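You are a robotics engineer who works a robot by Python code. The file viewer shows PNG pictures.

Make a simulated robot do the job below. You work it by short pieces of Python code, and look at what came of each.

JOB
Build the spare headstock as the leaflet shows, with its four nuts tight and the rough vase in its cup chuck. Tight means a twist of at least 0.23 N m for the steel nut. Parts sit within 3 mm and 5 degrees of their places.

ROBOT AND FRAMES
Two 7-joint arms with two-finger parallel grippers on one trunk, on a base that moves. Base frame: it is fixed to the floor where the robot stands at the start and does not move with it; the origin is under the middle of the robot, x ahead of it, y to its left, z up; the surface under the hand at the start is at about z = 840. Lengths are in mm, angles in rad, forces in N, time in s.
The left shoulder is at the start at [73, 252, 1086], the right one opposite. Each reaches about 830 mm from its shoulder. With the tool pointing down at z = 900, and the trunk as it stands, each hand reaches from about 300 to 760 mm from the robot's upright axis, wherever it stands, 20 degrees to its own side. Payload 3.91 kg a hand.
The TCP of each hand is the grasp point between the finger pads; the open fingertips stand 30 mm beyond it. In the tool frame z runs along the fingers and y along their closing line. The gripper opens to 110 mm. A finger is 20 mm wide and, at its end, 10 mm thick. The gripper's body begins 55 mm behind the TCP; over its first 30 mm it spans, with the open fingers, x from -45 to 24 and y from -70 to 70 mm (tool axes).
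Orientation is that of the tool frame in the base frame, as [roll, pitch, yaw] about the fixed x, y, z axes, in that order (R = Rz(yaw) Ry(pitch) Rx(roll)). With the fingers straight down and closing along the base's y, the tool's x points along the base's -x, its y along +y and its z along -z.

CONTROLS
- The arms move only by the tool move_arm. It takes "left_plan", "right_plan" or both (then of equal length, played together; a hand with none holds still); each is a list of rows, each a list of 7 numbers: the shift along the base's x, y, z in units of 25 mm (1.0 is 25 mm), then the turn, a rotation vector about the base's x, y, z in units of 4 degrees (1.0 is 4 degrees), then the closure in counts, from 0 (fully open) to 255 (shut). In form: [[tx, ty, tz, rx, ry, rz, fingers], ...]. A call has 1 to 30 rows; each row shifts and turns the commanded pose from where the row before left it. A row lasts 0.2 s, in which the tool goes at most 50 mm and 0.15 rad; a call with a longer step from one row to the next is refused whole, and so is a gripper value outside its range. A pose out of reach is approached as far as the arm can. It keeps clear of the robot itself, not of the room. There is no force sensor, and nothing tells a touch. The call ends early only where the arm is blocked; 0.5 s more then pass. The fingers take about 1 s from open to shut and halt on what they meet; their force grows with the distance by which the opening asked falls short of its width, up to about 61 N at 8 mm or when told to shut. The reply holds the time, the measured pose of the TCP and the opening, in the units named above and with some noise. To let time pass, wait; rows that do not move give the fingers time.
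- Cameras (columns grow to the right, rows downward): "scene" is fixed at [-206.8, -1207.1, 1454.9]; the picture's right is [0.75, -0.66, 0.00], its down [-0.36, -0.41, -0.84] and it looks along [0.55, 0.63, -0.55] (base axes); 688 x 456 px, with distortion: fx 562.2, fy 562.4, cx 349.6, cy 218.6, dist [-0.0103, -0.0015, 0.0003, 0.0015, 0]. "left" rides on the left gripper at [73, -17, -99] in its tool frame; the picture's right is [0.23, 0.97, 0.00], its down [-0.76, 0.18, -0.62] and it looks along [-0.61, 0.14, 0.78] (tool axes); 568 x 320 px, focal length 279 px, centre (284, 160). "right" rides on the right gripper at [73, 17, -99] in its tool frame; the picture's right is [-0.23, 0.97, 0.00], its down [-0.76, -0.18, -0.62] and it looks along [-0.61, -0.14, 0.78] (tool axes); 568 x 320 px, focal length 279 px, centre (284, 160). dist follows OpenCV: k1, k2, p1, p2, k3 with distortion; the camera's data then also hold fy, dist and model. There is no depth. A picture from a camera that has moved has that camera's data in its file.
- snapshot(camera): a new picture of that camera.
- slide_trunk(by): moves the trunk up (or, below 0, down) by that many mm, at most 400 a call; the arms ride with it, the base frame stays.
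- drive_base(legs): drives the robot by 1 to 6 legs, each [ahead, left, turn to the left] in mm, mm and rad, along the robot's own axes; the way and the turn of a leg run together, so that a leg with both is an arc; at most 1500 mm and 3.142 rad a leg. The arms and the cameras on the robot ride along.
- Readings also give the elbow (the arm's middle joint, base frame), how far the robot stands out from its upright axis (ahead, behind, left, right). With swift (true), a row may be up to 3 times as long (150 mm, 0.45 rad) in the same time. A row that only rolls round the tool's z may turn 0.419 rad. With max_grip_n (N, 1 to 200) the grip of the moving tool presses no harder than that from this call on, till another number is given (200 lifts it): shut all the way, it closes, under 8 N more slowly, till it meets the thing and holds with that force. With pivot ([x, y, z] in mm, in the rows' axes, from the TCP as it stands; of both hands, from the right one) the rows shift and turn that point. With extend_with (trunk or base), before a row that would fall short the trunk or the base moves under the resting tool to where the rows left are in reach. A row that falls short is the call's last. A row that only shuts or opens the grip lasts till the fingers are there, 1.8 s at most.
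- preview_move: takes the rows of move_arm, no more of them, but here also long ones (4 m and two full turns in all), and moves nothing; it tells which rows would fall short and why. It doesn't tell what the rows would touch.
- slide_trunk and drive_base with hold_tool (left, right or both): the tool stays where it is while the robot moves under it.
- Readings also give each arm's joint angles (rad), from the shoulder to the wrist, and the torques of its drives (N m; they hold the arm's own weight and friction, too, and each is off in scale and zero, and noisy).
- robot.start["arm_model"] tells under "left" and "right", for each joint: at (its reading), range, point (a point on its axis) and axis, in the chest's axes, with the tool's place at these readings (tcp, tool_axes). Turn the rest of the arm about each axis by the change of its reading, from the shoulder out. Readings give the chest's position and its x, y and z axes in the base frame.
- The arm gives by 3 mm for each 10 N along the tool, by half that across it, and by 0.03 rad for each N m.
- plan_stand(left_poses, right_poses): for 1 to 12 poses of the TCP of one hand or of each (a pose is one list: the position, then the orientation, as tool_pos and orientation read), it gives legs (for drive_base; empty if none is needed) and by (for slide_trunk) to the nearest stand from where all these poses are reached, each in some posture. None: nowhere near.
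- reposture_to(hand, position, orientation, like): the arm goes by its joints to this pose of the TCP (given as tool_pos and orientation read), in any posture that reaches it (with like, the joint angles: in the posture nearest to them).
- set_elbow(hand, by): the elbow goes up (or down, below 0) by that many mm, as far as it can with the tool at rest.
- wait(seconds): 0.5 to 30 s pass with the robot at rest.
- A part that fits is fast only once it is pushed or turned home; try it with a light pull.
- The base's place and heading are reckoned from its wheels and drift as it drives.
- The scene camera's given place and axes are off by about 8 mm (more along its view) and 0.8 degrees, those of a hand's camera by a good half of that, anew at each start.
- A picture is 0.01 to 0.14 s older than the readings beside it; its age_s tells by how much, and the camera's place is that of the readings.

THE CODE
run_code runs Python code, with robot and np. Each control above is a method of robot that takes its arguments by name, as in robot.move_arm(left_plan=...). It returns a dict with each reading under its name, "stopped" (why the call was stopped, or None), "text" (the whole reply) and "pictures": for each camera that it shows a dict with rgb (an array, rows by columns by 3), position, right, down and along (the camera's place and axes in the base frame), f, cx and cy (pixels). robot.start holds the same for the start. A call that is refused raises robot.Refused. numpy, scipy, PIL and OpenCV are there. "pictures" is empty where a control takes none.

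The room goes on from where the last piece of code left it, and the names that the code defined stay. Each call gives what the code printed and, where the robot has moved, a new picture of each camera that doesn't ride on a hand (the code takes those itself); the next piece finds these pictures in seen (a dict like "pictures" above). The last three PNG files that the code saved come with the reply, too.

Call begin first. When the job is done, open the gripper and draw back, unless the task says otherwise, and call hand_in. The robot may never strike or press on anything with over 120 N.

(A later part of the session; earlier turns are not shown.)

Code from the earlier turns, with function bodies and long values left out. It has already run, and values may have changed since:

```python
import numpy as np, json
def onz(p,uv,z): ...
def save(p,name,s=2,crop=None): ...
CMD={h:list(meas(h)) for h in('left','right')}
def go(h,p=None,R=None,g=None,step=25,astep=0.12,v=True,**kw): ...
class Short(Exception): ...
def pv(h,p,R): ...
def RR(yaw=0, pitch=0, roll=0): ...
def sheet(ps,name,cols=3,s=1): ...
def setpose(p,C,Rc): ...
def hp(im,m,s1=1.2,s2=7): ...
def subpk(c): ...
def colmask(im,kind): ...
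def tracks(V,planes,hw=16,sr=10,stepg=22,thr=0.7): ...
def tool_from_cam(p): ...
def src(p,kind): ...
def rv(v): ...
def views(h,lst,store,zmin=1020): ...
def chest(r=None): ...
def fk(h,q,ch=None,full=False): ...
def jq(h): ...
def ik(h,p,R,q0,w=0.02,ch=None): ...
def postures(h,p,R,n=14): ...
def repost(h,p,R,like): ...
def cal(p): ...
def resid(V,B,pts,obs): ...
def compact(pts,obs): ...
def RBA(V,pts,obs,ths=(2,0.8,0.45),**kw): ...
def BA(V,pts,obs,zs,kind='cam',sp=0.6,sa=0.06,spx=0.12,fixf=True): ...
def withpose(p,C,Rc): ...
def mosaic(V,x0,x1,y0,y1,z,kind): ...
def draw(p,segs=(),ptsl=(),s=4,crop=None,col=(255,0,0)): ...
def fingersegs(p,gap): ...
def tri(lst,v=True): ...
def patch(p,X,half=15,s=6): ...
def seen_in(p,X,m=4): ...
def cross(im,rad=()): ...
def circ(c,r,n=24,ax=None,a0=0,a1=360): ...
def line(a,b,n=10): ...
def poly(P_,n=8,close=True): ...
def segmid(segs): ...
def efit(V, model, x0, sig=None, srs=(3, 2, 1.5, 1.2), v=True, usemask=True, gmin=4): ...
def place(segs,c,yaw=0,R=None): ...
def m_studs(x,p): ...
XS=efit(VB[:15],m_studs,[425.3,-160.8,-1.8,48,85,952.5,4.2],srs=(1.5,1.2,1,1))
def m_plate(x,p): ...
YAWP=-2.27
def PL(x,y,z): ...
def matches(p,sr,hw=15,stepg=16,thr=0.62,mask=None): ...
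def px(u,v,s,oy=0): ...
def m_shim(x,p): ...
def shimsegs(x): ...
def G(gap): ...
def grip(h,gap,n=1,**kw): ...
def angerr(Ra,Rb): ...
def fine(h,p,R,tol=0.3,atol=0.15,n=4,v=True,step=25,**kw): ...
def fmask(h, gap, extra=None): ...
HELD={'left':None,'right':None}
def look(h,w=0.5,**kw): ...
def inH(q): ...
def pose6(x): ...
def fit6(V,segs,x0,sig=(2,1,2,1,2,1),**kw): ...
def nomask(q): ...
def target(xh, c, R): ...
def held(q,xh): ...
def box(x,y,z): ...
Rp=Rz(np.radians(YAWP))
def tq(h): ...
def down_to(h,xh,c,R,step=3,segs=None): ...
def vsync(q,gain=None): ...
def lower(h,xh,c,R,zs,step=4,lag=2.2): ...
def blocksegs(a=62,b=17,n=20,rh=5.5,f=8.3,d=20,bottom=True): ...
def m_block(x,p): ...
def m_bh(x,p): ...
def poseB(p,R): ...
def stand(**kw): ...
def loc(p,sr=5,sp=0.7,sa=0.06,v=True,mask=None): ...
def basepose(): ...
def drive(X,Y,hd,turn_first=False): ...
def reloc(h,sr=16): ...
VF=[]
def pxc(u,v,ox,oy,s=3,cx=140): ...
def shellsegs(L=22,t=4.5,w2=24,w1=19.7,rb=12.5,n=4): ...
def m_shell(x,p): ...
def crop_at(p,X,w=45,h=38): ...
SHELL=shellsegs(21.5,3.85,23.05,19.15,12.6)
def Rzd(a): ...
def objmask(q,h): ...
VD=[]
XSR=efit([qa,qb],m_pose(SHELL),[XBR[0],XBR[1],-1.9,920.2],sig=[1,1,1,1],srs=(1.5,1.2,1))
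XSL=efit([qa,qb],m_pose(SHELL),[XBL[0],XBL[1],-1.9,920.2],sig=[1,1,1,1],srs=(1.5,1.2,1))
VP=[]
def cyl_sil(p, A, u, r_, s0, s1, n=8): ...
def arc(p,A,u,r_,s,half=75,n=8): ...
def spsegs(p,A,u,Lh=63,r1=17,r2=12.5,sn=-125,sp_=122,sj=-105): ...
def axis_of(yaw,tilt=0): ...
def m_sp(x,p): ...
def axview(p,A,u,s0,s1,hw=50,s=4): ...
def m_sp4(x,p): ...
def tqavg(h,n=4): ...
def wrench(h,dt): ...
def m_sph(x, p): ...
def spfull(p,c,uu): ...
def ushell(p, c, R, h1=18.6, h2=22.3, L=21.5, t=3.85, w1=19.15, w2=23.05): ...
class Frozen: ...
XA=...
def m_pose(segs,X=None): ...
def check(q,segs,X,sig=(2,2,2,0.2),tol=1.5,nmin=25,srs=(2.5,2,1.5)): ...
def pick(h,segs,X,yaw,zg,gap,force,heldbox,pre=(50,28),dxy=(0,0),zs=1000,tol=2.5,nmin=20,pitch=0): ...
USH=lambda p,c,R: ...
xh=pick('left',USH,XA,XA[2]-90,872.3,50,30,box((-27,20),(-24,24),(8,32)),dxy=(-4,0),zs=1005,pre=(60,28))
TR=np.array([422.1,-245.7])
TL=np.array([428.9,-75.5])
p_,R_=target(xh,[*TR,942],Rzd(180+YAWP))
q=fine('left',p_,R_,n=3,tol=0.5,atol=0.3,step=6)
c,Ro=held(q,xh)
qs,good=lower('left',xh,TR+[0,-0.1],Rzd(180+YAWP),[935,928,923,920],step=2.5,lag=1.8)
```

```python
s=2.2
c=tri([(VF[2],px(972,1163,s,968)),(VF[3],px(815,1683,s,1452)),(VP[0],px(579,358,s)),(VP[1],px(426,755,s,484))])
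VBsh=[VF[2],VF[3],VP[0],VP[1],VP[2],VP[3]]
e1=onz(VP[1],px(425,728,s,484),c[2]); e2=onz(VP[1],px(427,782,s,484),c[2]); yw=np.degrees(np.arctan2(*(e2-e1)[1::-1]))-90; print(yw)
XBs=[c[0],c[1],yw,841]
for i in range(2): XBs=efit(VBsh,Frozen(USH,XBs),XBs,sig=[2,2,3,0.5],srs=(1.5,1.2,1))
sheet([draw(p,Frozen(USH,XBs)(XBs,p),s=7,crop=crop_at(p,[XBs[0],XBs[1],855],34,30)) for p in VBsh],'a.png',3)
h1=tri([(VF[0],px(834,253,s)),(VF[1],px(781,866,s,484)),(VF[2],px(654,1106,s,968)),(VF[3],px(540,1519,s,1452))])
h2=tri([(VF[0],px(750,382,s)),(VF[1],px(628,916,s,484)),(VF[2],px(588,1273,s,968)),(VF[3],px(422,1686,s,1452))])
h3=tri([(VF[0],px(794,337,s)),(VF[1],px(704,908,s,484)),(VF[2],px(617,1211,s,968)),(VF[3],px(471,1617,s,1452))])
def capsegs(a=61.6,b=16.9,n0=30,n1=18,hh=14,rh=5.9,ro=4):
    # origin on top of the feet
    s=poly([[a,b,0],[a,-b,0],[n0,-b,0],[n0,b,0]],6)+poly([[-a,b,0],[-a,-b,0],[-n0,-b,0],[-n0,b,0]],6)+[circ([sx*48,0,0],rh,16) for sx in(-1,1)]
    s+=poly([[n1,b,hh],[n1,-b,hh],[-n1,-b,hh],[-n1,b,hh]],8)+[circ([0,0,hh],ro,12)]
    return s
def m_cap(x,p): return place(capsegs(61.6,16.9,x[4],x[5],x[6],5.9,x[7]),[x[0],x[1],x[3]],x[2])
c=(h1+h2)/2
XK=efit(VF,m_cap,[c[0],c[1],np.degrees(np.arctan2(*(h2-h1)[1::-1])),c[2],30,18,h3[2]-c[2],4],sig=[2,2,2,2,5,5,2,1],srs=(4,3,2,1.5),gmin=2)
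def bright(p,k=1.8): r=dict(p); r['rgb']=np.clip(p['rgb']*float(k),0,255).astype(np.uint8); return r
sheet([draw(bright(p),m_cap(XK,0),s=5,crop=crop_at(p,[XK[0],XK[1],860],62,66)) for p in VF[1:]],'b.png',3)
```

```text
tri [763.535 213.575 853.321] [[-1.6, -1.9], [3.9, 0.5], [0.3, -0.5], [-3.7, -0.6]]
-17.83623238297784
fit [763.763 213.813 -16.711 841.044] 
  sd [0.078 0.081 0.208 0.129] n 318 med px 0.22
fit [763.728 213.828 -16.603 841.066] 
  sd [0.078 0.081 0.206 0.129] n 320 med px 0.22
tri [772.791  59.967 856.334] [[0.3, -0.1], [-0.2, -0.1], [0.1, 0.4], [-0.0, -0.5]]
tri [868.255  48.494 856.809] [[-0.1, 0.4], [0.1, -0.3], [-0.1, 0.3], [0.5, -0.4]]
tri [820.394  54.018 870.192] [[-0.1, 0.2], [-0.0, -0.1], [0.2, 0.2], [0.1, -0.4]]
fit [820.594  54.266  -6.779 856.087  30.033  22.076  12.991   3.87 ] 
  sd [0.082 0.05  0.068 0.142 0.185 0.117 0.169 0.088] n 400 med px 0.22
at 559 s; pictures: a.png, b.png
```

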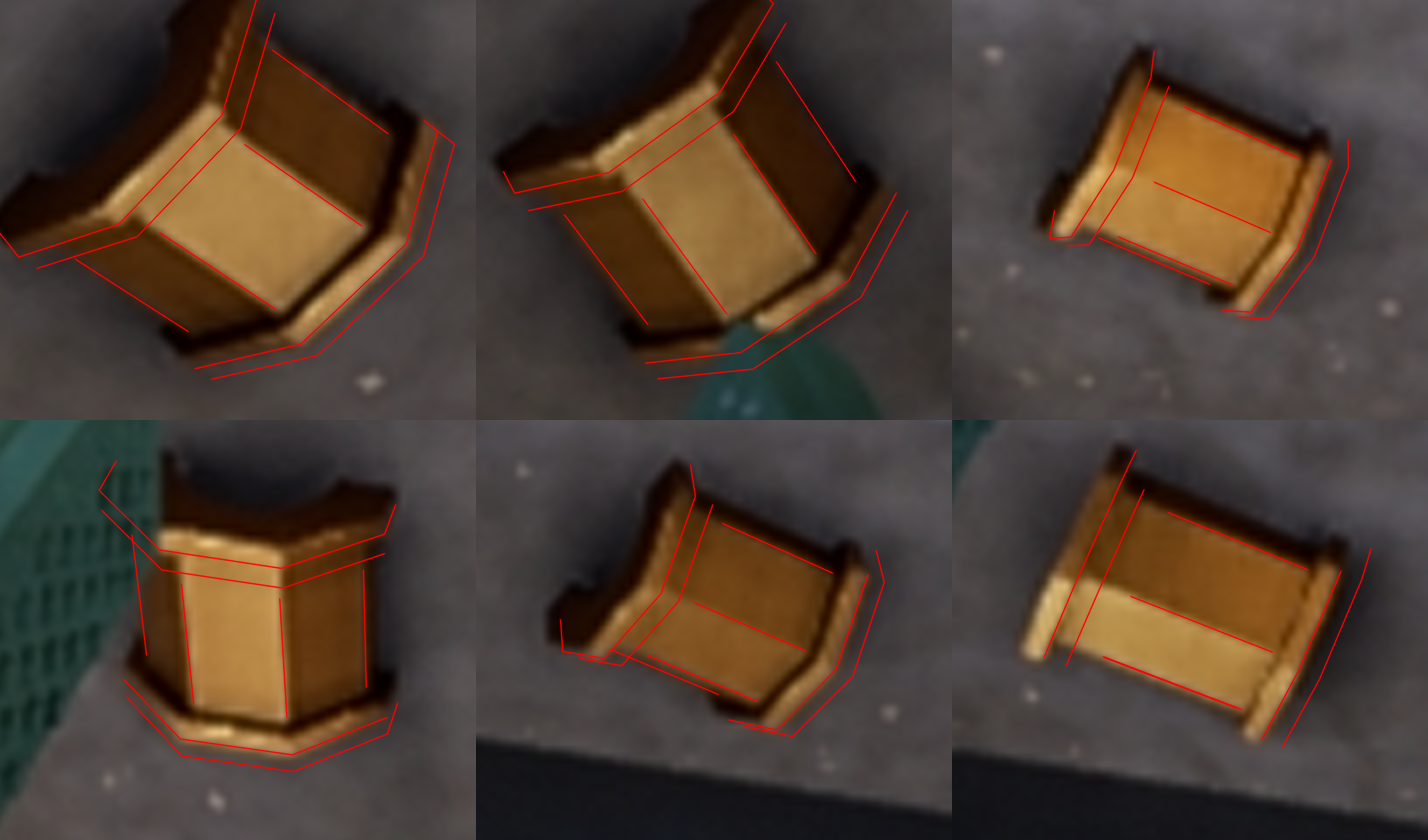

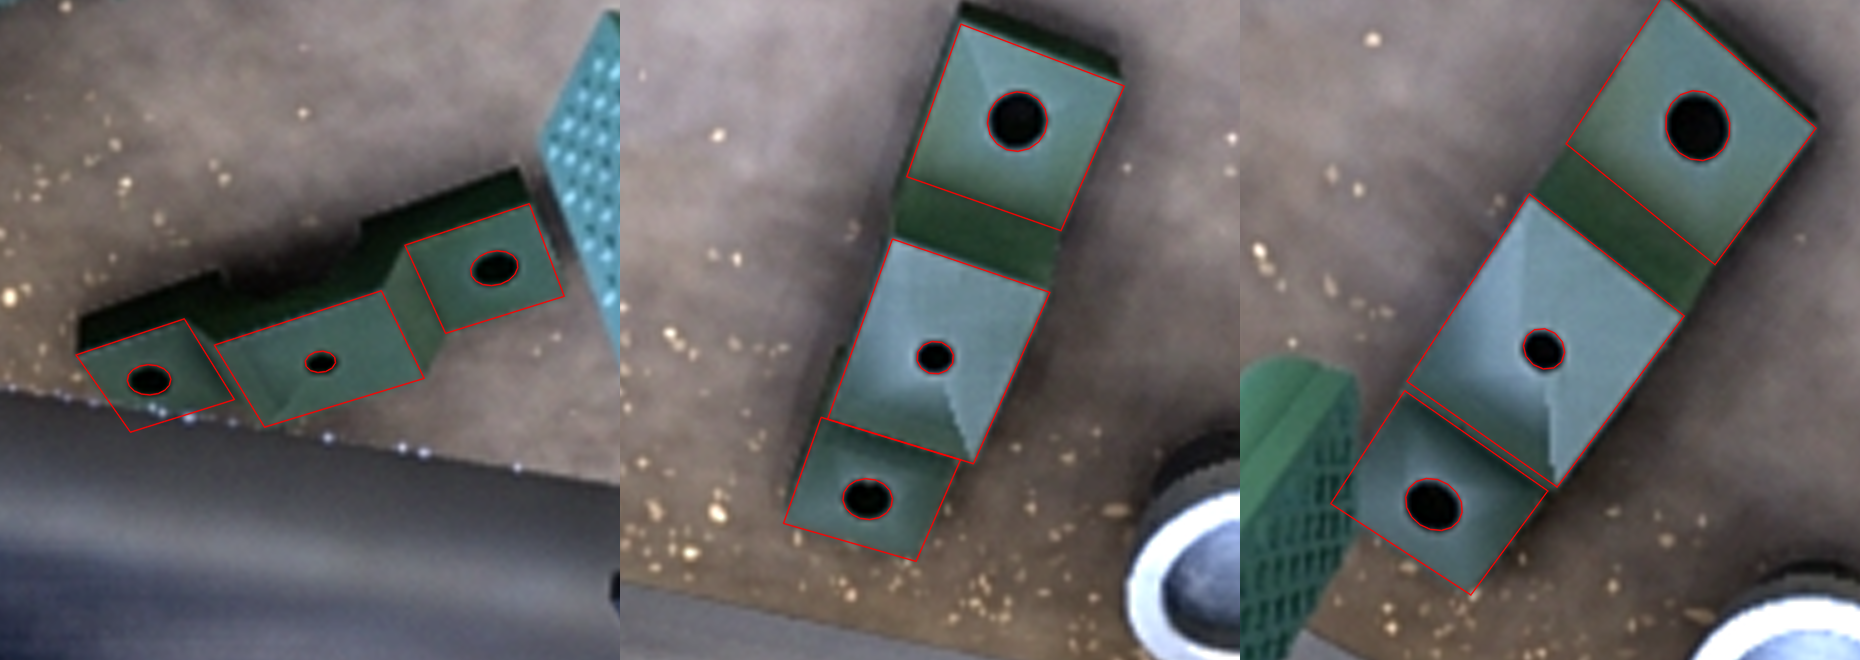

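```python
XBs[:2]-=3.9*axis_of(XBs[2])[:2]
for i in range(2): XBs=efit(VBsh,Frozen(USH,XBs),XBs,sig=[2,2,3,0.5],srs=(1.2,1,1))
sheet([draw(p,Frozen(USH,XBs)(XBs,p),s=7,crop=crop_at(p,[XBs[0],XBs[1],855],34,30)) for p in VBsh],'a.png',3)
CAP=capsegs(61.6,16.9,30,22.05,13,5.9,3.9)
go('left',[430,-200,1050],RR(87),g=G(52),step=20)
go('left',[450,250,1060],RR(100),step=35)
go('right',[400,-380,1080],RR(0),step=30)
drive(5,-60,-42,turn_first=True)
print(CMD['left'][0])
q=reloc('left')
print(pv('left',[XBs[0],XBs[1],873],RR(XBs[2]+90)))
```

```text
fit [762.664 210.193 -16.751 840.901] 
  sd [0.068 0.062 0.164 0.104] n 442 med px 0.24
fit [762.666 210.194 -16.742 840.898] 
  sd [0.068 0.062 0.165 0.103] n 442 med px 0.25
left at [ 430.927 -198.783 1048.3  ] err [ 0.9  1.2 -1.7] [-0.2 -0.   0.2] gap 52.3
left at [ 451.859  250.61  1062.3  ] err [1.9 0.6 2.3] [ 0. -0. -0.] gap 52.3
right at [ 400.148 -379.026 1080.9  ] err [0.1 1.  0.9] [-0.1 -0.2 -0.1] gap 109.9
drive [[0, 0, -0.7443888920533187], [-54.1667480083374, 54.351484654423906, 0]] None [] [  2.8 -57.5 -43.4]
[ 593.122  -89.173 1062.3  ]
loc left n 242 med 0.14 d [-0.73  3.69  0.47  0.05 -0.09  0.3 ] sd [0.11 0.11 0.08] tcp [ 591.54  -86.15 1061.51] vs cmd [-1.58  3.02 -0.79] [0.1  0.1  0.32]
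every row is in reach
at 568 s; pictures: scene, a.png
```

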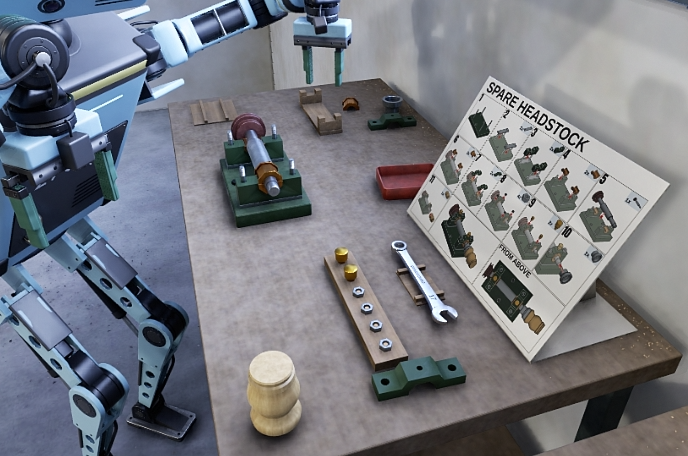

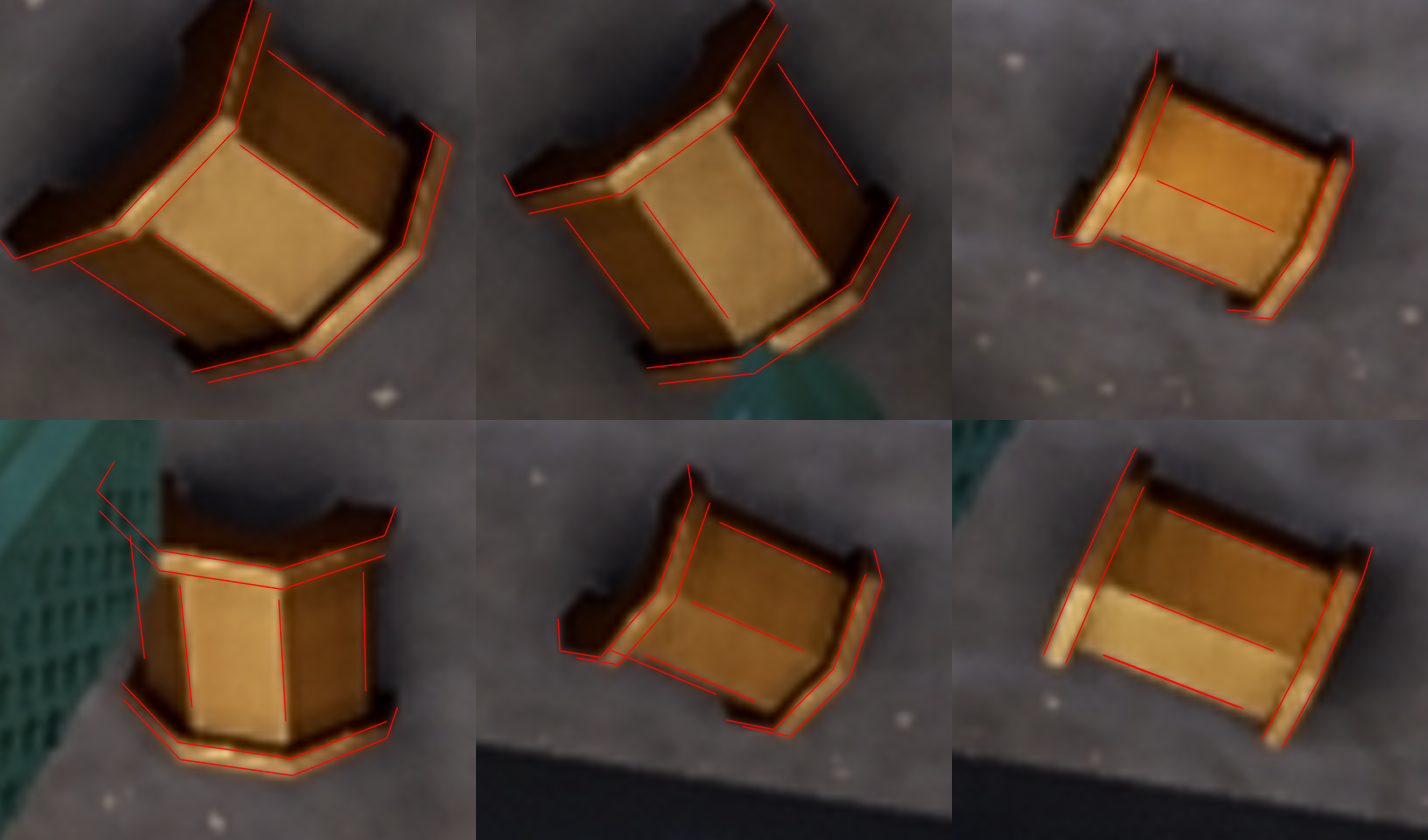

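```python
xh=pick('left',USH,XBs,XBs[2]+90,872.0,52,30,box((-23,23),(-24,24),(8,32)),zs=1000,pre=(55,28))
go('left',CMD['left'][0]+[0,0,140],step=20)
```

```text
loc left n 50 med 0.15 d [-1.36 -0.83  1.09  0.01  0.02 -0.03] sd [0.21 0.16 0.3 ] tcp [761.09 209.5  926.76] vs cmd [-1.57 -0.7  -0.24] [-0.1   0.   -0.07]
 check [762.506 210.109 -16.899 840.979] n 87 med 0.17 OK
loc left n 20 med 0.10 d [ 0.75 -0.57 -0.22  0.   -0.   -0.02] sd [0.29 0.23 0.34] tcp [762.26 210.09 898.84] vs cmd [-0.25 -0.02 -1.16] [-0.1   0.11 -0.12]
 check [762.281 210.053 -17.059 840.796] n 88 med 0.16 OK
left at [762.01  210.235 871.2  ] err [-0.3  0.2 -0.8] [-0.1  0.1  0. ] gap 52.3
loc left n 0 med 0.00 d [0. 0. 0. 0. 0. 0.] sd [0.7 0.7 0.7] tcp [761.9  209.53 870.93] vs cmd [-0.38 -0.53 -1.07] [-0.13 -0.09  0.05]
left gap 37.5
loc left n 0 med 0.00 d [0. 0. 0. 0. 0. 0.] sd [0.7 0.7 0.7] tcp [762.02 209.53 871.11] vs cmd [-0.27 -0.53 -0.89] [-0.15 -0.11  0.05]
loc left n 16 med 0.16 d [ 0.47 -0.86 -0.51  0.01 -0.01  0.01] sd [0.32 0.27 0.35] tcp [762.2  209.33 895.94] vs cmd [-0.08 -0.72 -1.06] [-0.17  0.08 -0.05]
fit [  0.728   0.463 -89.966 -30.484] 
  sd [0.116 0.04  0.111 0.169] n 168 med px 0.19
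left at [ 760.303  211.278 1037.   ] err [-2.   1.2  0. ] [-0.1 -0.1  0. ] gap 37.5
at 583 s; pictures: scene, pick.png
```

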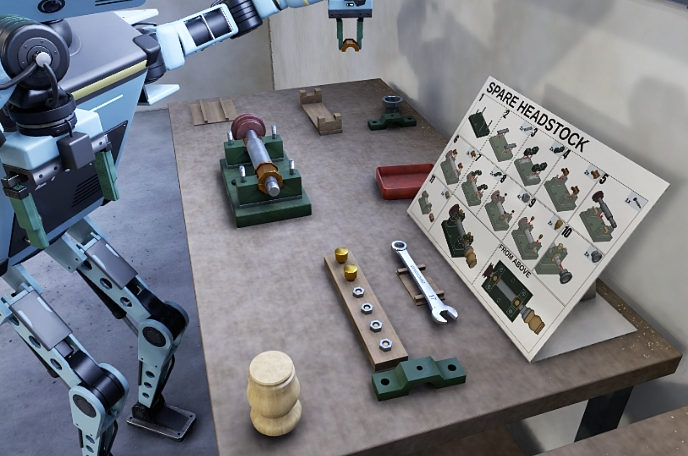

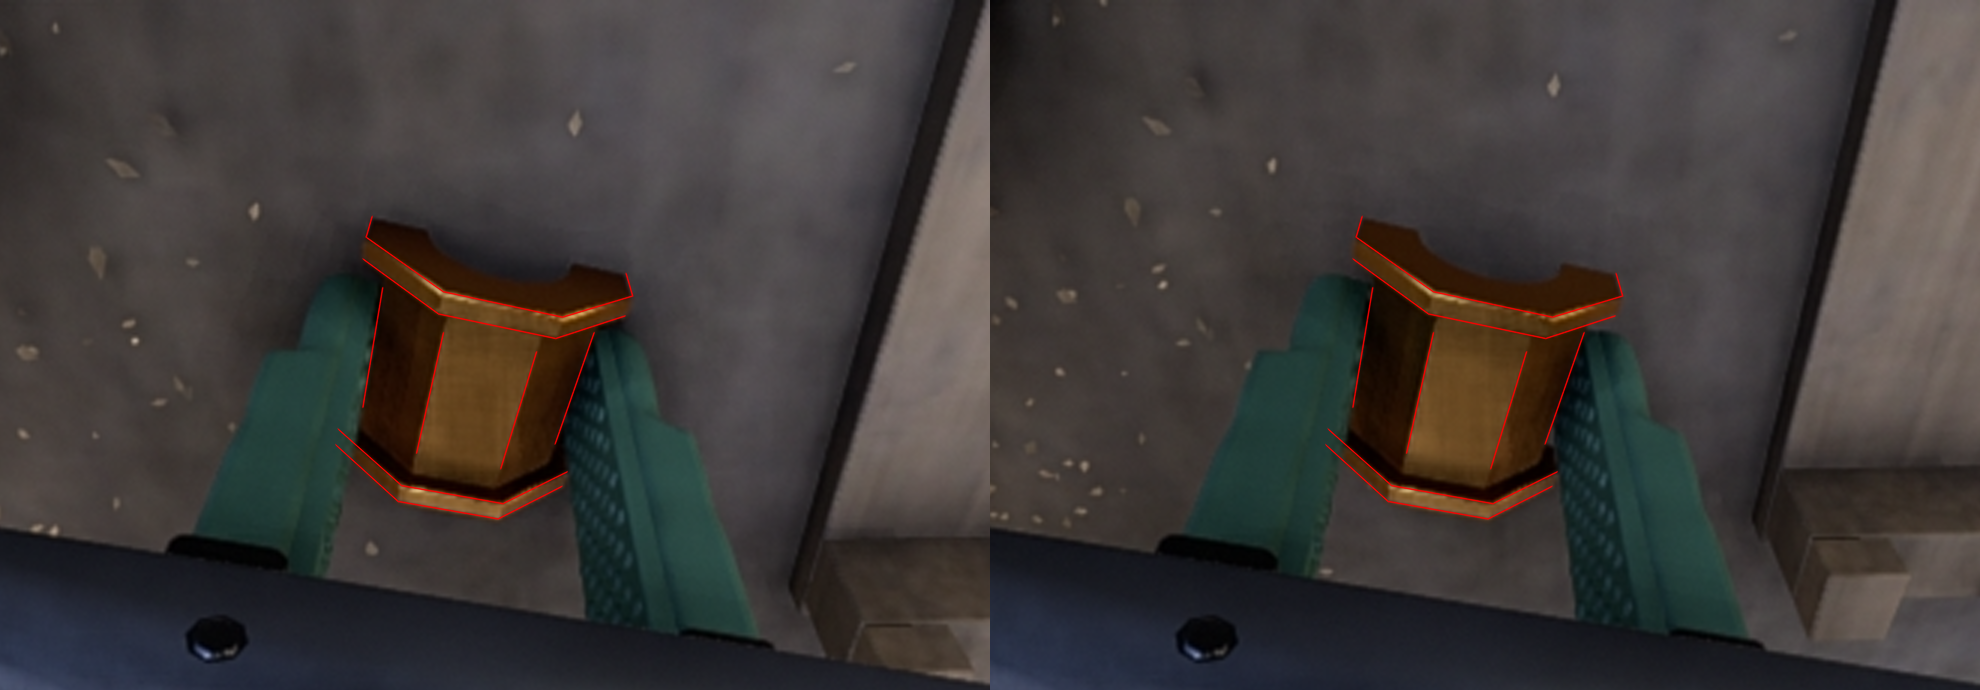

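```python
go('left',[600,-120,1050],RR(55),step=30)
drive(5,-134,0)
go('left',[450,20,1030],RR(87.7),step=25)
q=reloc('left')
p_,R_=target(xh,[*TL,990],Rzd(YAWP)); go('left',p_,R_,step=25,astep=0.14)
p_,R_=target(xh,[*TL,958],Rzd(YAWP)); q=fine('left',p_,R_,n=1,step=12)
p_,R_=target(xh,[*TL,942],Rzd(YAWP)); q=fine('left',p_,R_,n=3,tol=0.5,atol=0.3,step=6)
c,Ro=held(q,xh); print(c)
save(draw(q,USH(q,c,Ro)+m_pose(SHELL)(XSL,0)+m_studs(XS,0),s=3,crop=(120,0,450,220)),'b.png',1)
qs,good=lower('left',xh,TL,Rzd(YAWP),[935,928,923,920.5],step=2.5,lag=1.8)
sheet([draw(q,s=2,crop=(120,0,450,220)) for q in qs[-4:]],'a.png',2)
```

```text
left at [ 598.598 -117.881 1049.8  ] err [-1.4  2.1 -0.2] [0.  0.1 0.1] gap 37.5
drive [[55.234870374447524, -54.510881882647666, 0], [0, 0, 0.7514737530814909]] None [] [   7.5 -139.9    1. ]
left at [ 450.964   19.807 1029.   ] err [ 1.  -0.2 -1. ] [ 0.1 -0.1  0.5] gap 37.5
loc left n 81 med 0.12 d [ 1.25 -3.86  0.42  0.   -0.04 -0.4 ] sd [0.14 0.16 0.09] tcp [ 451.75   17.1  1028.92] vs cmd [ 1.75 -2.9  -1.08] [ 0.08 -0.03  0.03]
left at [ 429.974  -76.004 1018.   ] err [ 0.6  0.2 -2.5] [0.1 0.  0.1] gap 37.5
 fine left n 73 sd [0.15 0.13 0.08] err [-0.11  1.17 -0.34] [ 0.09 -0.02  0.04] read [-0.5 -0.5 -1.1]
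 fine left n 68 sd [0.14 0.11 0.07] err [ 0.58  0.89 -1.25] [0.11 0.02 0.05] read [ 0.   0.2 -1.6]
 fine left n 68 sd [0.14 0.12 0.07] err [ 0.65  0.9  -1.22] [0.12 0.01 0.06] read [-0.  -0.6 -2. ]
 fine left n 69 sd [0.14 0.11 0.08] err [ 0.28 -0.15 -0.67] [ 0.14 -0.    0.04] read [ 0.2 -0.8 -0.1]
[429.185 -75.579 941.335]
n 68 err [ 0.22 -1.    0.18] [0.12 0.01 0.03] read [ 0.5 -2.3  0.4] tq [16.75  1.06  8.92 -1.42  0.17 -0.26 -0.02] gap 37.5
n 59 err [-0.43 -0.72  0.6 ] [0.13 0.03 0.05] read [-0.1 -2.8  0.1] tq [16.9   1.32  8.91 -1.28  0.12 -0.26  0.03] gap 37.5
n 60 err [-0.41 -0.82  0.02] [0.1  0.01 0.05] read [-0.2 -2.1 -0.6] tq [17.16  1.26  8.9  -1.48  0.22 -0.26 -0.04] gap 37.5
n 59 err [-0.43 -0.68  0.73] [ 0.   -0.07  0.02] read [-2.1 -1.7  0.2] tq [15.93  1.55  8.13 -1.32  0.22 -0.3   0.04] gap 37.5
at 602 s; pictures: scene, b.png, a.png
```

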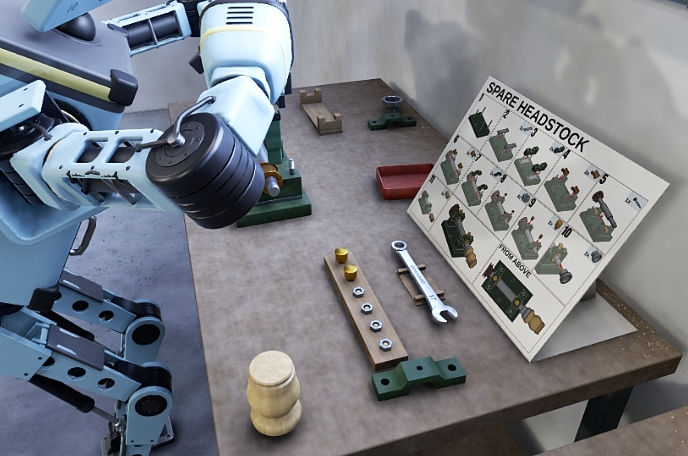

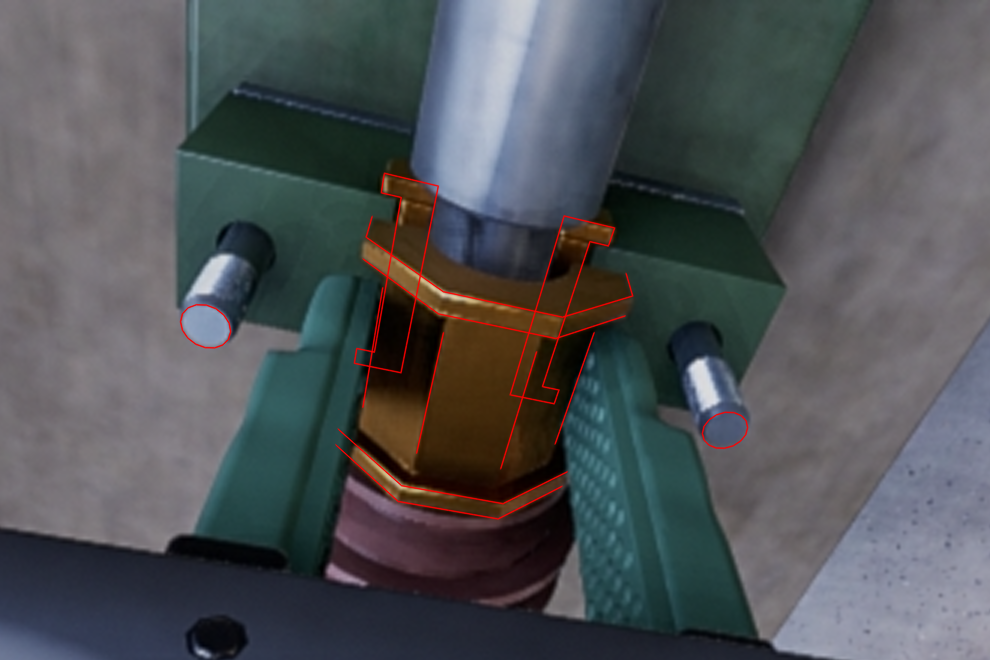

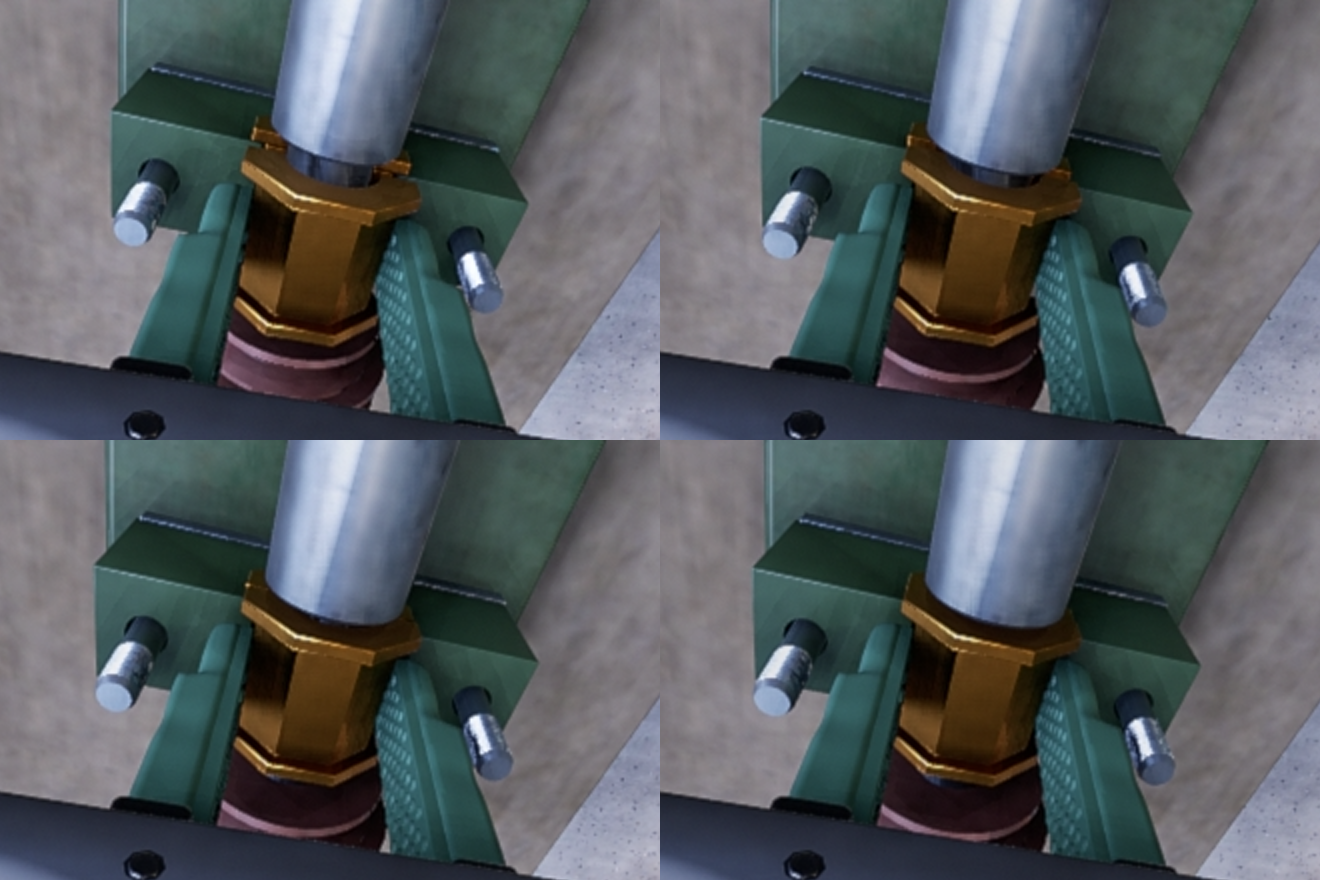

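```python
go('left',CMD['left'][0]+[0.2,0.7,0.3],v=False)
grip('left',43); HELD['left']=None
go('left',CMD['left'][0]+[0,0,70],step=10); qa=look('left')
go('left',[370,-150,1050],RR(0),g=0,step=25,astep=0.14); qb=look('left'); vsync(qb)
XUL=efit([qa,qb],Frozen(USH,[*TL,YAWP,921]),[*TL,YAWP,921],sig=[1,1,1,1],srs=(1.5,1.2,1))
XUR=efit([qb],Frozen(USH,[*TR,YAWP,921.2]),[*TR,YAWP,921.2],sig=[1,1,1,.3],srs=(1.5,1.2,1))
save(draw(qb,Frozen(USH,XUL)(XUL,qb)+Frozen(USH,XUR)(XUR,qb),s=3,crop=(60,0,500,200)),'a.png',1)
go('left',[450,200,1060],RR(30),step=35)
s=2.2
h1=tri([(VD[0],px(812,410,s)),(VD[1],px(792,737,s,506)),(VD[2],px(695,1381,s,1012))]); h2=tri([(VD[1],px(1008,680,s,506)),(VD[2],px(836,1427,s,1012))])
c=(h1+h2)/2
XK2=efit(VD,m_pose(CAP),[c[0],c[1],np.degrees(np.arctan2(*(h2-h1)[1::-1])),856.1],sig=[2,2,2,.5],gmin=2)
print('rack',tri([(VD[0],px(809,362,s)),(VD[1],px(775,680,s,506)),(VD[2],px(719,1336,s,1012))]),tri([(VD[0],px(912,348,s)),(VD[1],px(892,640,s,506)),(VD[2],px(800,1357,s,1012))]))
print(pv('right',[XK2[0],XK2[1],893],RR(XK2[2])))
```

```text
left gap 43.5
left at [ 428.411  -76.399 1021.4  ] err [-1.1 -0.9  0.1] [-0.2 -0.2 -0.1] gap 43.5
loc left n 91 med 0.17 d [-0.07  0.93 -0.91  0.05 -0.04  0.08] sd [0.16 0.14 0.09] tcp [ 428.83  -75.93 1022.44] vs cmd [-0.71 -0.38  1.15] [-0.05 -0.11  0.05]
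left at [ 367.519 -151.213 1050.8  ] err [-2.5 -1.2  0.8] [ 0.   0.1 -0.1] gap 110.0
loc left n 205 med 0.10 d [-0.37  0.51  0.55  0.07 -0.01  0.11] sd [0.11 0.11 0.06] tcp [ 368.91 -149.97 1050.89] vs cmd [-1.09  0.03  0.89] [0.1  0.12 0.12]
fit [428.501 -75.475  -2.303 921.136] 
  sd [0.052 0.071 0.179 0.133] n 160 med px 0.13
fit [ 422.907 -245.09    -1.895  921.062] 
  sd [0.291 0.173 0.369 0.386] n 24 med px 0.16
left at [ 450.187  199.324 1061.8  ] err [ 0.2 -0.7  1.8] [-0.3  0.2 -0.1] gap 110.0
tri [ 459.46  -735.514  855.753] [[0.0, -0.0], [-0.1, -0.1], [-0.0, 0.2]]
tri [ 554.167 -744.039  857.328] [[0.0, 0.0], [-0.0, -0.0]]
fit [ 507.146 -739.285   -5.833  856.445] 
  sd [0.138 0.264 0.091 0.298] n 248 med px 0.21
tri [ 459.123 -699.565  858.32 ] [[0.3, 0.5], [0.1, -0.3], [-0.2, -0.3]]
tri [ 508.014 -700.746  858.784] [[-0.5, 0.1], [0.2, -0.6], [0.1, 0.4]]
rack [ 459.123 -699.565  858.32 ] [ 508.014 -700.746  858.784]
every row is in reach
at 612 s; pictures: scene, a.png
```

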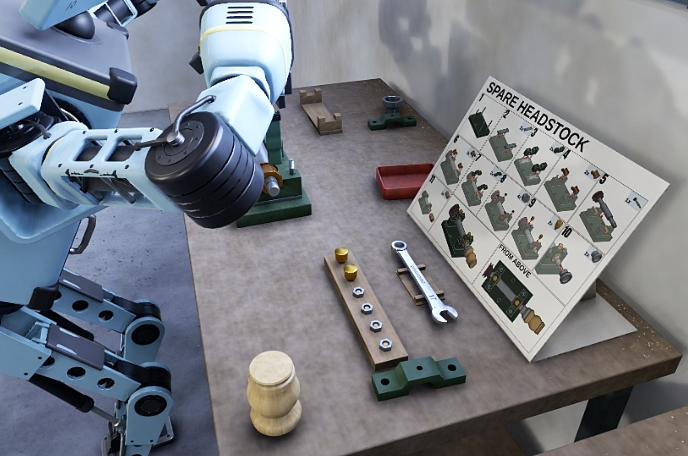

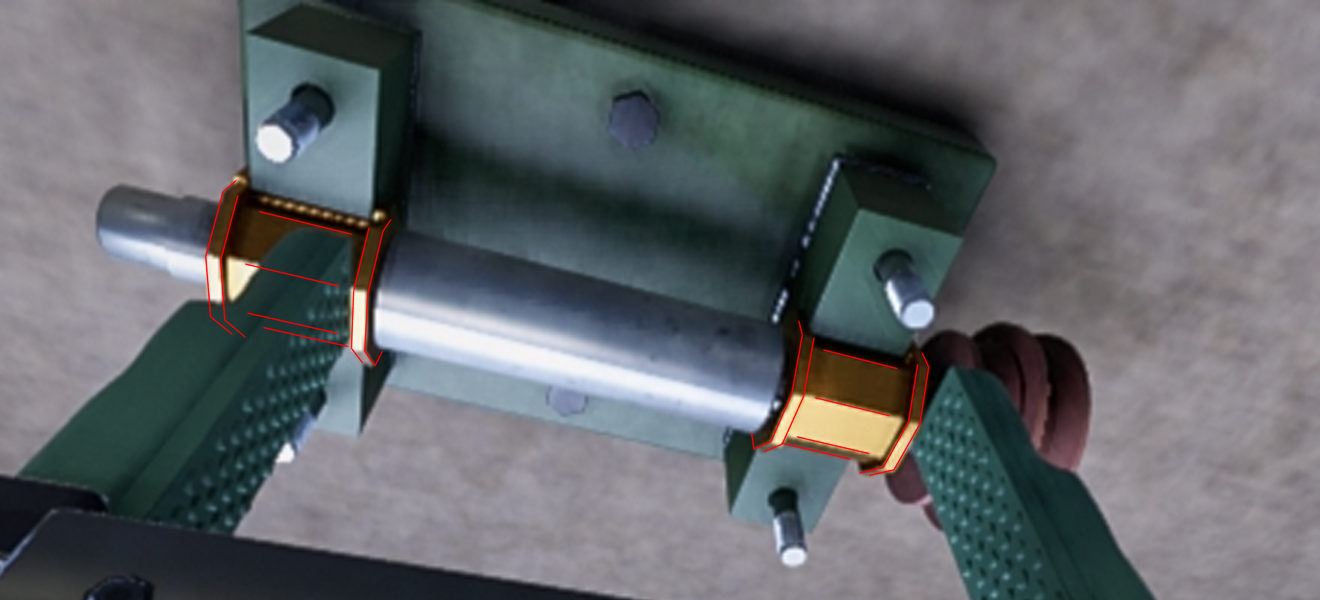

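```python
XK2[3]=856.1
go('right',[450,-600,1050],RR(-5),g=G(50),step=30)
xh=pick('right',CAP,XK2,XK2[2],892.6,50,200,box((-63,63),(-18,18),(22,52)),zs=1010,pre=(55,22))
go('right',CMD['right'][0]+[0,0,115],step=15)
```

```text
right at [ 450.954 -600.263 1049.   ] err [ 1.  -0.3 -1. ] [-0.1  0.1 -0.1] gap 60.7
loc right n 10 med 0.58 d [ 0.65 -0.44  0.52 -0.03 -0.05  0.05] sd [0.16 0.16 0.18] tcp [ 506.14 -737.16  947.11] vs cmd [-1.    2.13 -0.49] [0.04 0.09 0.19]
 check [ 507.002 -739.791   -6.08   856.008] n 95 med 0.25 OK
loc right n 6 med 0.30 d [ 0.48  0.88 -0.15 -0.01 -0.01  0.04] sd [0.18 0.17 0.22] tcp [ 508.28 -738.91  914.11] vs cmd [ 1.27  0.88 -0.49] [-0.08  0.13  0.21]
 check [ 507.637 -739.711   -5.907  856.039] n 95 med 0.29 OK
right at [ 506.627 -739.555  891.   ] err [-1.   0.2 -1.6] [ 0.1 -0.  -0.4] gap 50.6
loc right n 2 med 0.58 d [-0.22  0.42  0.58  0.01 -0.    0.01] sd [0.35 0.27 0.43] tcp [ 507.46 -739.69  891.97] vs cmd [-0.17  0.02 -0.63] [-0.01  0.09 -0.32]
right gap 34.1
loc right n 4 med 0.27 d [-0.34  0.5   0.44  0.01 -0.    0.01] sd [0.32 0.23 0.4 ] tcp [ 507.34 -739.76  891.93] vs cmd [-0.3  -0.05 -0.67] [ 0.05  0.08 -0.35]
loc right n 7 med 0.42 d [ 1.17 -0.2   0.47 -0.01 -0.01  0.01] sd [0.15 0.14 0.19] tcp [ 508.35 -739.91  916.9 ] vs cmd [ 0.72 -0.2  -0.7 ] [ 0.1   0.02 -0.34]
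fit [  0.176   0.476   0.212 -35.28 ] 
  sd [0.074 0.039 0.057 0.141] n 187 med px 0.2
right at [ 506.458 -741.875 1031.4  ] err [-1.2 -2.2 -1.2] [ 0.1 -0.  -0.4] gap 34.1
at 626 s; pictures: scene, pick.png
```

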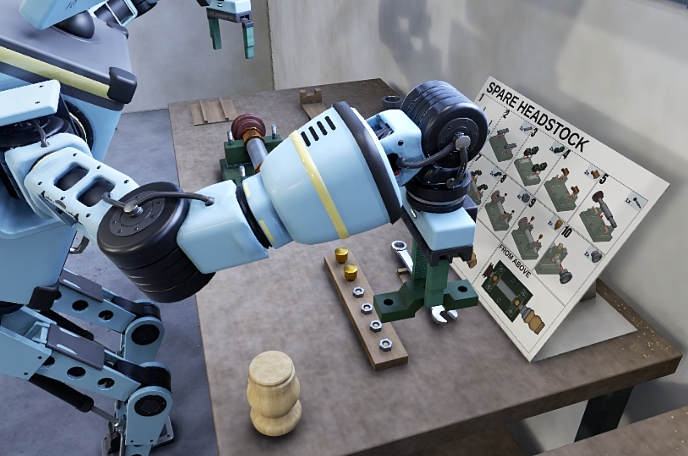

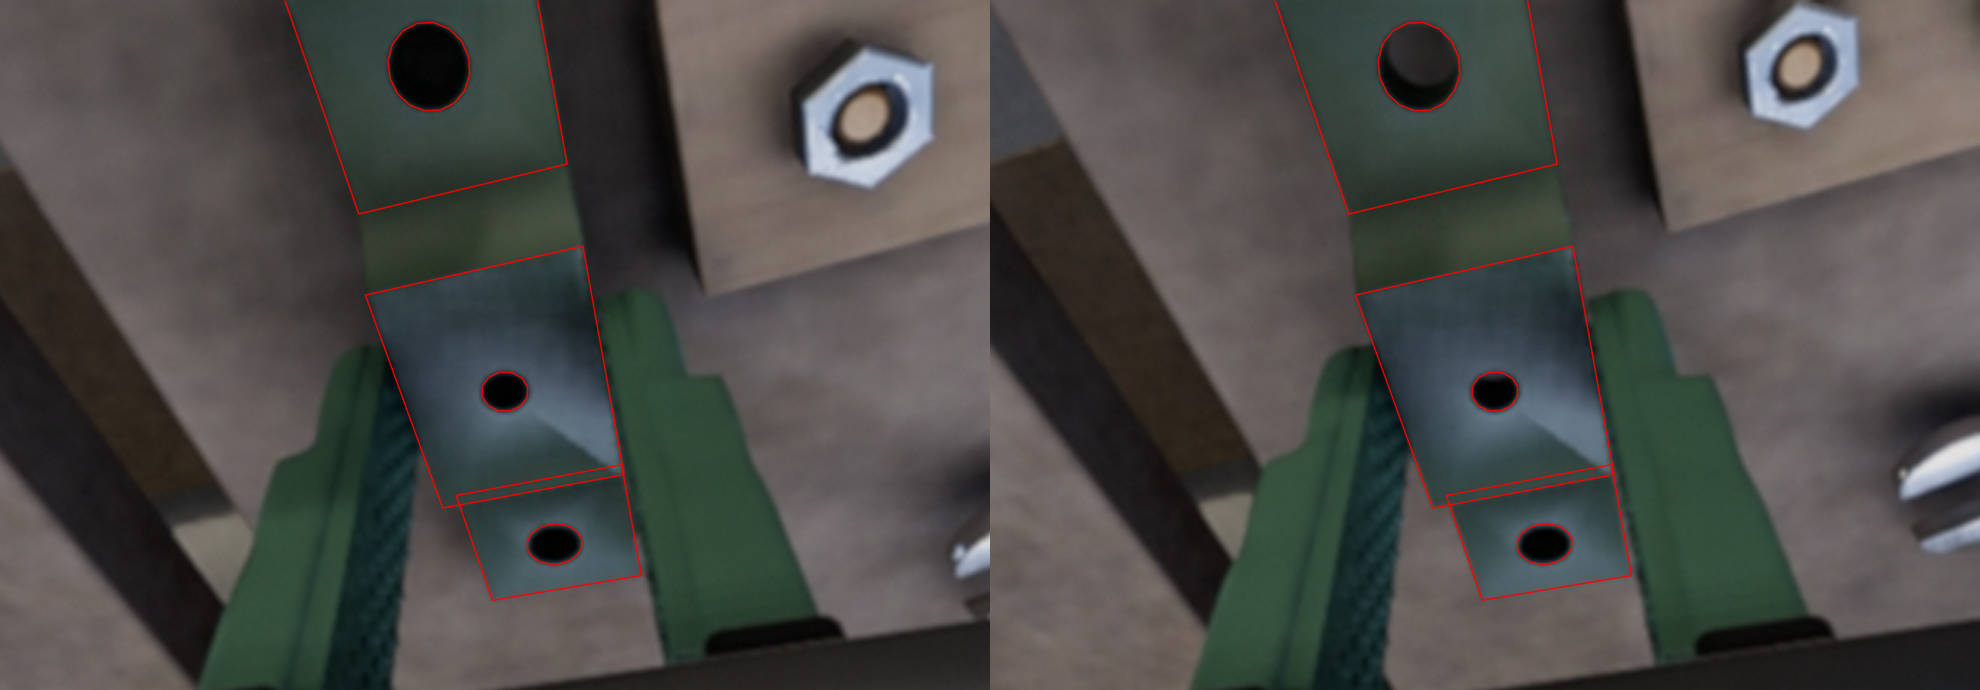

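```python
TC=np.array([422.2,-245.25])
p_,R_=target(xh,[*TC,1000],Rp); go('right',p_,R_,step=25)
q=look('right'); vsync(q)
xx=efit([nomask(inH(q))],m_pose(CAP),[xh[0],xh[1],xh[5],xh[2]],sig=[2,1,0.3,0.3],gmin=2); xh=np.array([xx[0],xx[1],xx[3],0,0,xx[2]])
p_,R_=target(xh,[*TC,971],Rp); q=fine('right',p_,R_,n=4,tol=0.5,atol=0.3,step=8)
qs,good=lower('right',xh,TC,Rp,[965,959,950,944,938.6],step=2.5,lag=1.8)
sheet([draw(q,m_studs(XS,0),s=2,crop=(120,0,450,230)) for q in qs[-4:]],'a.png',2)
```

```text
right at [ 420.987 -246.288 1033.5  ] err [-1.  -0.6 -1.8] [ 0.1 -0.  -0. ] gap 34.1
loc right n 206 med 0.15 d [ 1.36  0.37  0.07 -0.06  0.07  0.08] sd [0.1  0.08 0.06] tcp [ 421.32 -245.5  1034.94] vs cmd [-0.68  0.21 -0.34] [-0.01  0.08  0.08]
fit [  0.007   0.685   0.36  -34.983] 
  sd [0.093 0.056 0.068 0.205] n 99 med px 0.22
 fine right n 155 sd [0.09 0.08 0.07] err [ 0.32 -0.32  0.01] [ 0.01  0.1  -0.29] read [ 0.4 -2.3 -1.1]
n 146 err [ 0.01  0.02 -0.86] [-0.01  0.11 -0.28] read [ 0.3 -0.8 -1.9] tq [17.09  0.12  9.62 -0.9   0.09  0.07 -0.02] gap 34.1
n 129 err [-0.13  0.2  -0.76] [-0.    0.14 -0.29] read [-0.8 -2.1 -2. ] tq [17.15 -0.7   9.87 -1.01  0.12  0.06 -0.02] gap 34.1
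n 120 err [ 0.35  0.07 -0.13] [ 0.01  0.11 -0.27] read [ 0.9 -0.2  0.2] tq [17.18 -0.22  9.51 -0.82  0.07  0.08 -0.02] gap 34.1
n 107 err [ 0.26 -0.55 -0.68] [ 0.02  0.09 -0.29] read [-0.3 -1.7 -1.1] tq [16.9  -0.53  9.62 -0.68  0.11  0.    0.  ] gap 34.1
n 100 err [-0.07 -0.27 -0.17] [-0.1   0.14 -0.31] read [-0.6 -1.4 -1.3] tq [16.43 -0.14  8.93 -0.47 -0.04  0.12 -0.02] gap 34.1
at 640 s; pictures: scene, a.png
```

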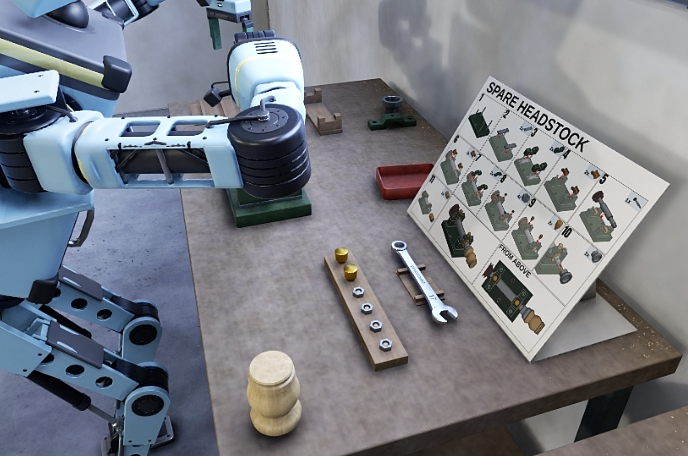

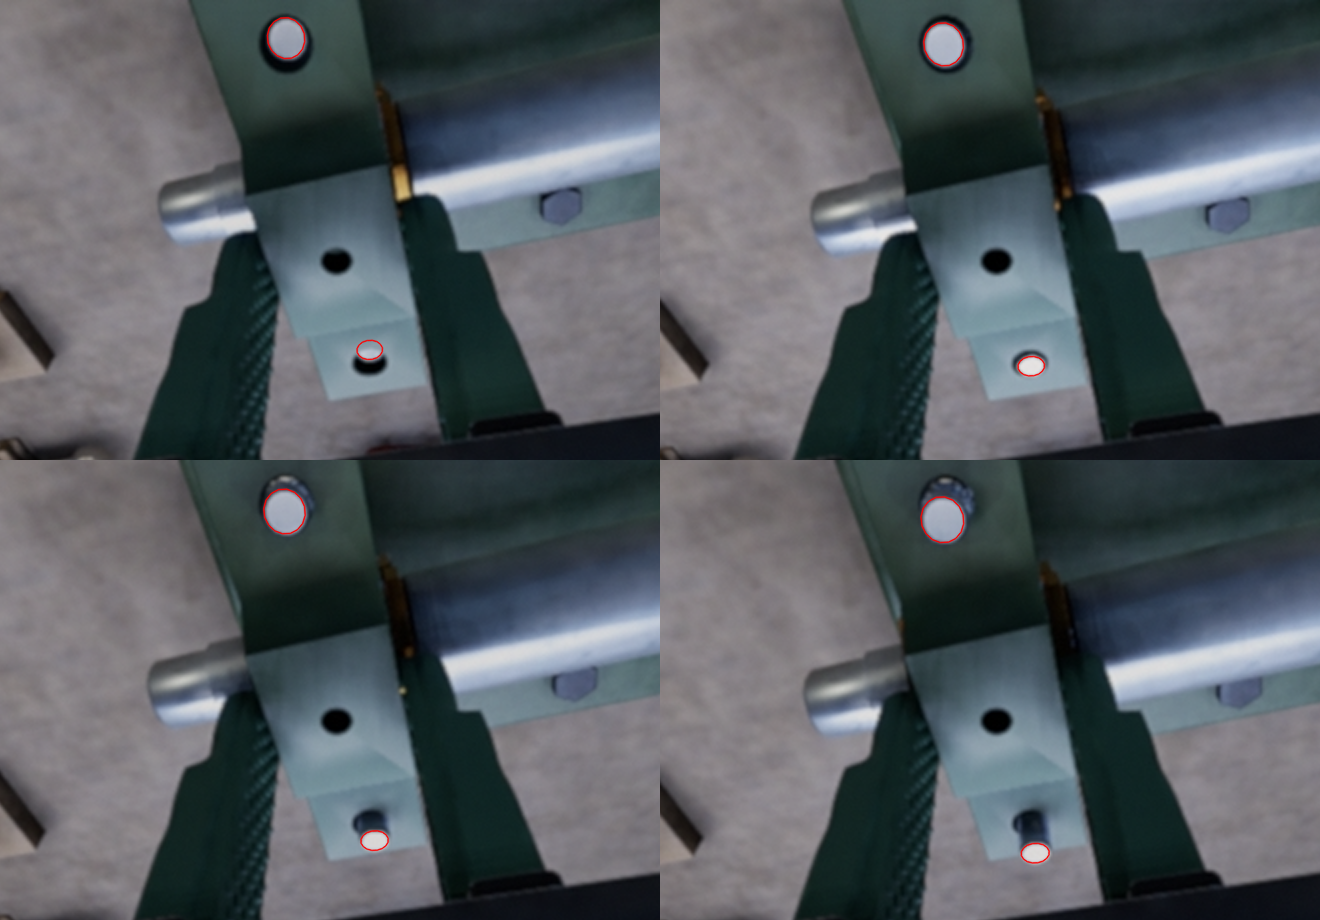

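```python
go('right',CMD['right'][0]+[0,0,0.6],v=False)
grip('right',0,n=3,max_grip_n=1)
grip('right',48,max_grip_n=60); HELD['right']=None
go('right',CMD['right'][0]+[0,0,50],step=10); qa=look('right')
go('right',[420,-330,1020],RR(70,15),g=0,step=25); qb=look('right')
XKR=fit6([qa,qb],CAP,[*TC,936.3,0,0,YAWP],sig=(1,1,2,1,1,1),gmin=2,srs=(2,1.5,1.2))
save(draw(qb,place(CAP,XKR[:3],R=pose6(XKR)[1]),s=4,crop=(150,0,450,200)),'a.png',1)
go('right',[400,-380,1080],RR(0),step=30)
go('left',[450,250,1060],RR(45),g=G(50),step=35)
drive(10,-100,-48,turn_first=True)
q=reloc('left')
print(pv('left',[XK[0],XK[1],893],RR(XK[2])))
```

```text
right gap 34.0
right gap 48.1
right at [ 420.703 -246.935 1023.5  ] err [-1.5 -1.  -0.7] [-0.   0.1 -0. ] gap 48.1
loc right n 165 med 0.17 d [ 0.28 -0.44  0.61 -0.05 -0.01  0.1 ] sd [0.1  0.08 0.07] tcp [ 421.36 -245.67 1023.7 ] vs cmd [-0.8   0.26 -0.48] [-0.11  0.17  0.12]
right at [ 418.524 -332.784 1017.4  ] err [-1.5 -2.8 -2.6] [0.2 0.1 0. ] gap 110.1
loc right n 177 med 0.19 d [ 0.07  1.32 -0.01  0.1  -0.03  0.26] sd [0.13 0.1  0.13] tcp [ 419.54 -330.32 1018.59] vs cmd [-0.46 -0.32 -1.41] [ 0.26 -0.01 -0.08]
fit [ 421.999 -245.814  937.235    1.052   -0.126   -2.541] 
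  sd [0.067 0.064 0.087 0.259 0.113 0.094] n 170 med px 0.24
right at [ 399.554 -379.672 1078.9  ] err [-0.4  0.3 -1.1] [-0.  -0.1 -0.2] gap 110.1
left at [ 450.014  248.518 1062.8  ] err [ 0.  -1.5  2.8] [-0.   0.1  0.1] gap 89.8
drive [[0, 0, -0.8483293981551805], [-28.572389174165863, 28.84176117535025, 0]] None [] [   6.3 -100.2  -48.8]
loc left n 183 med 0.20 d [ 0.81  6.66 -0.44 -0.03 -0.03  0.61] sd [0.12 0.08 0.07] tcp [ 591.62 -173.03 1061.99] vs cmd [-0.52  6.24 -0.01] [ 0.1  -0.01  0.47]
every row is in reach
at 656 s; pictures: scene, a.png
```

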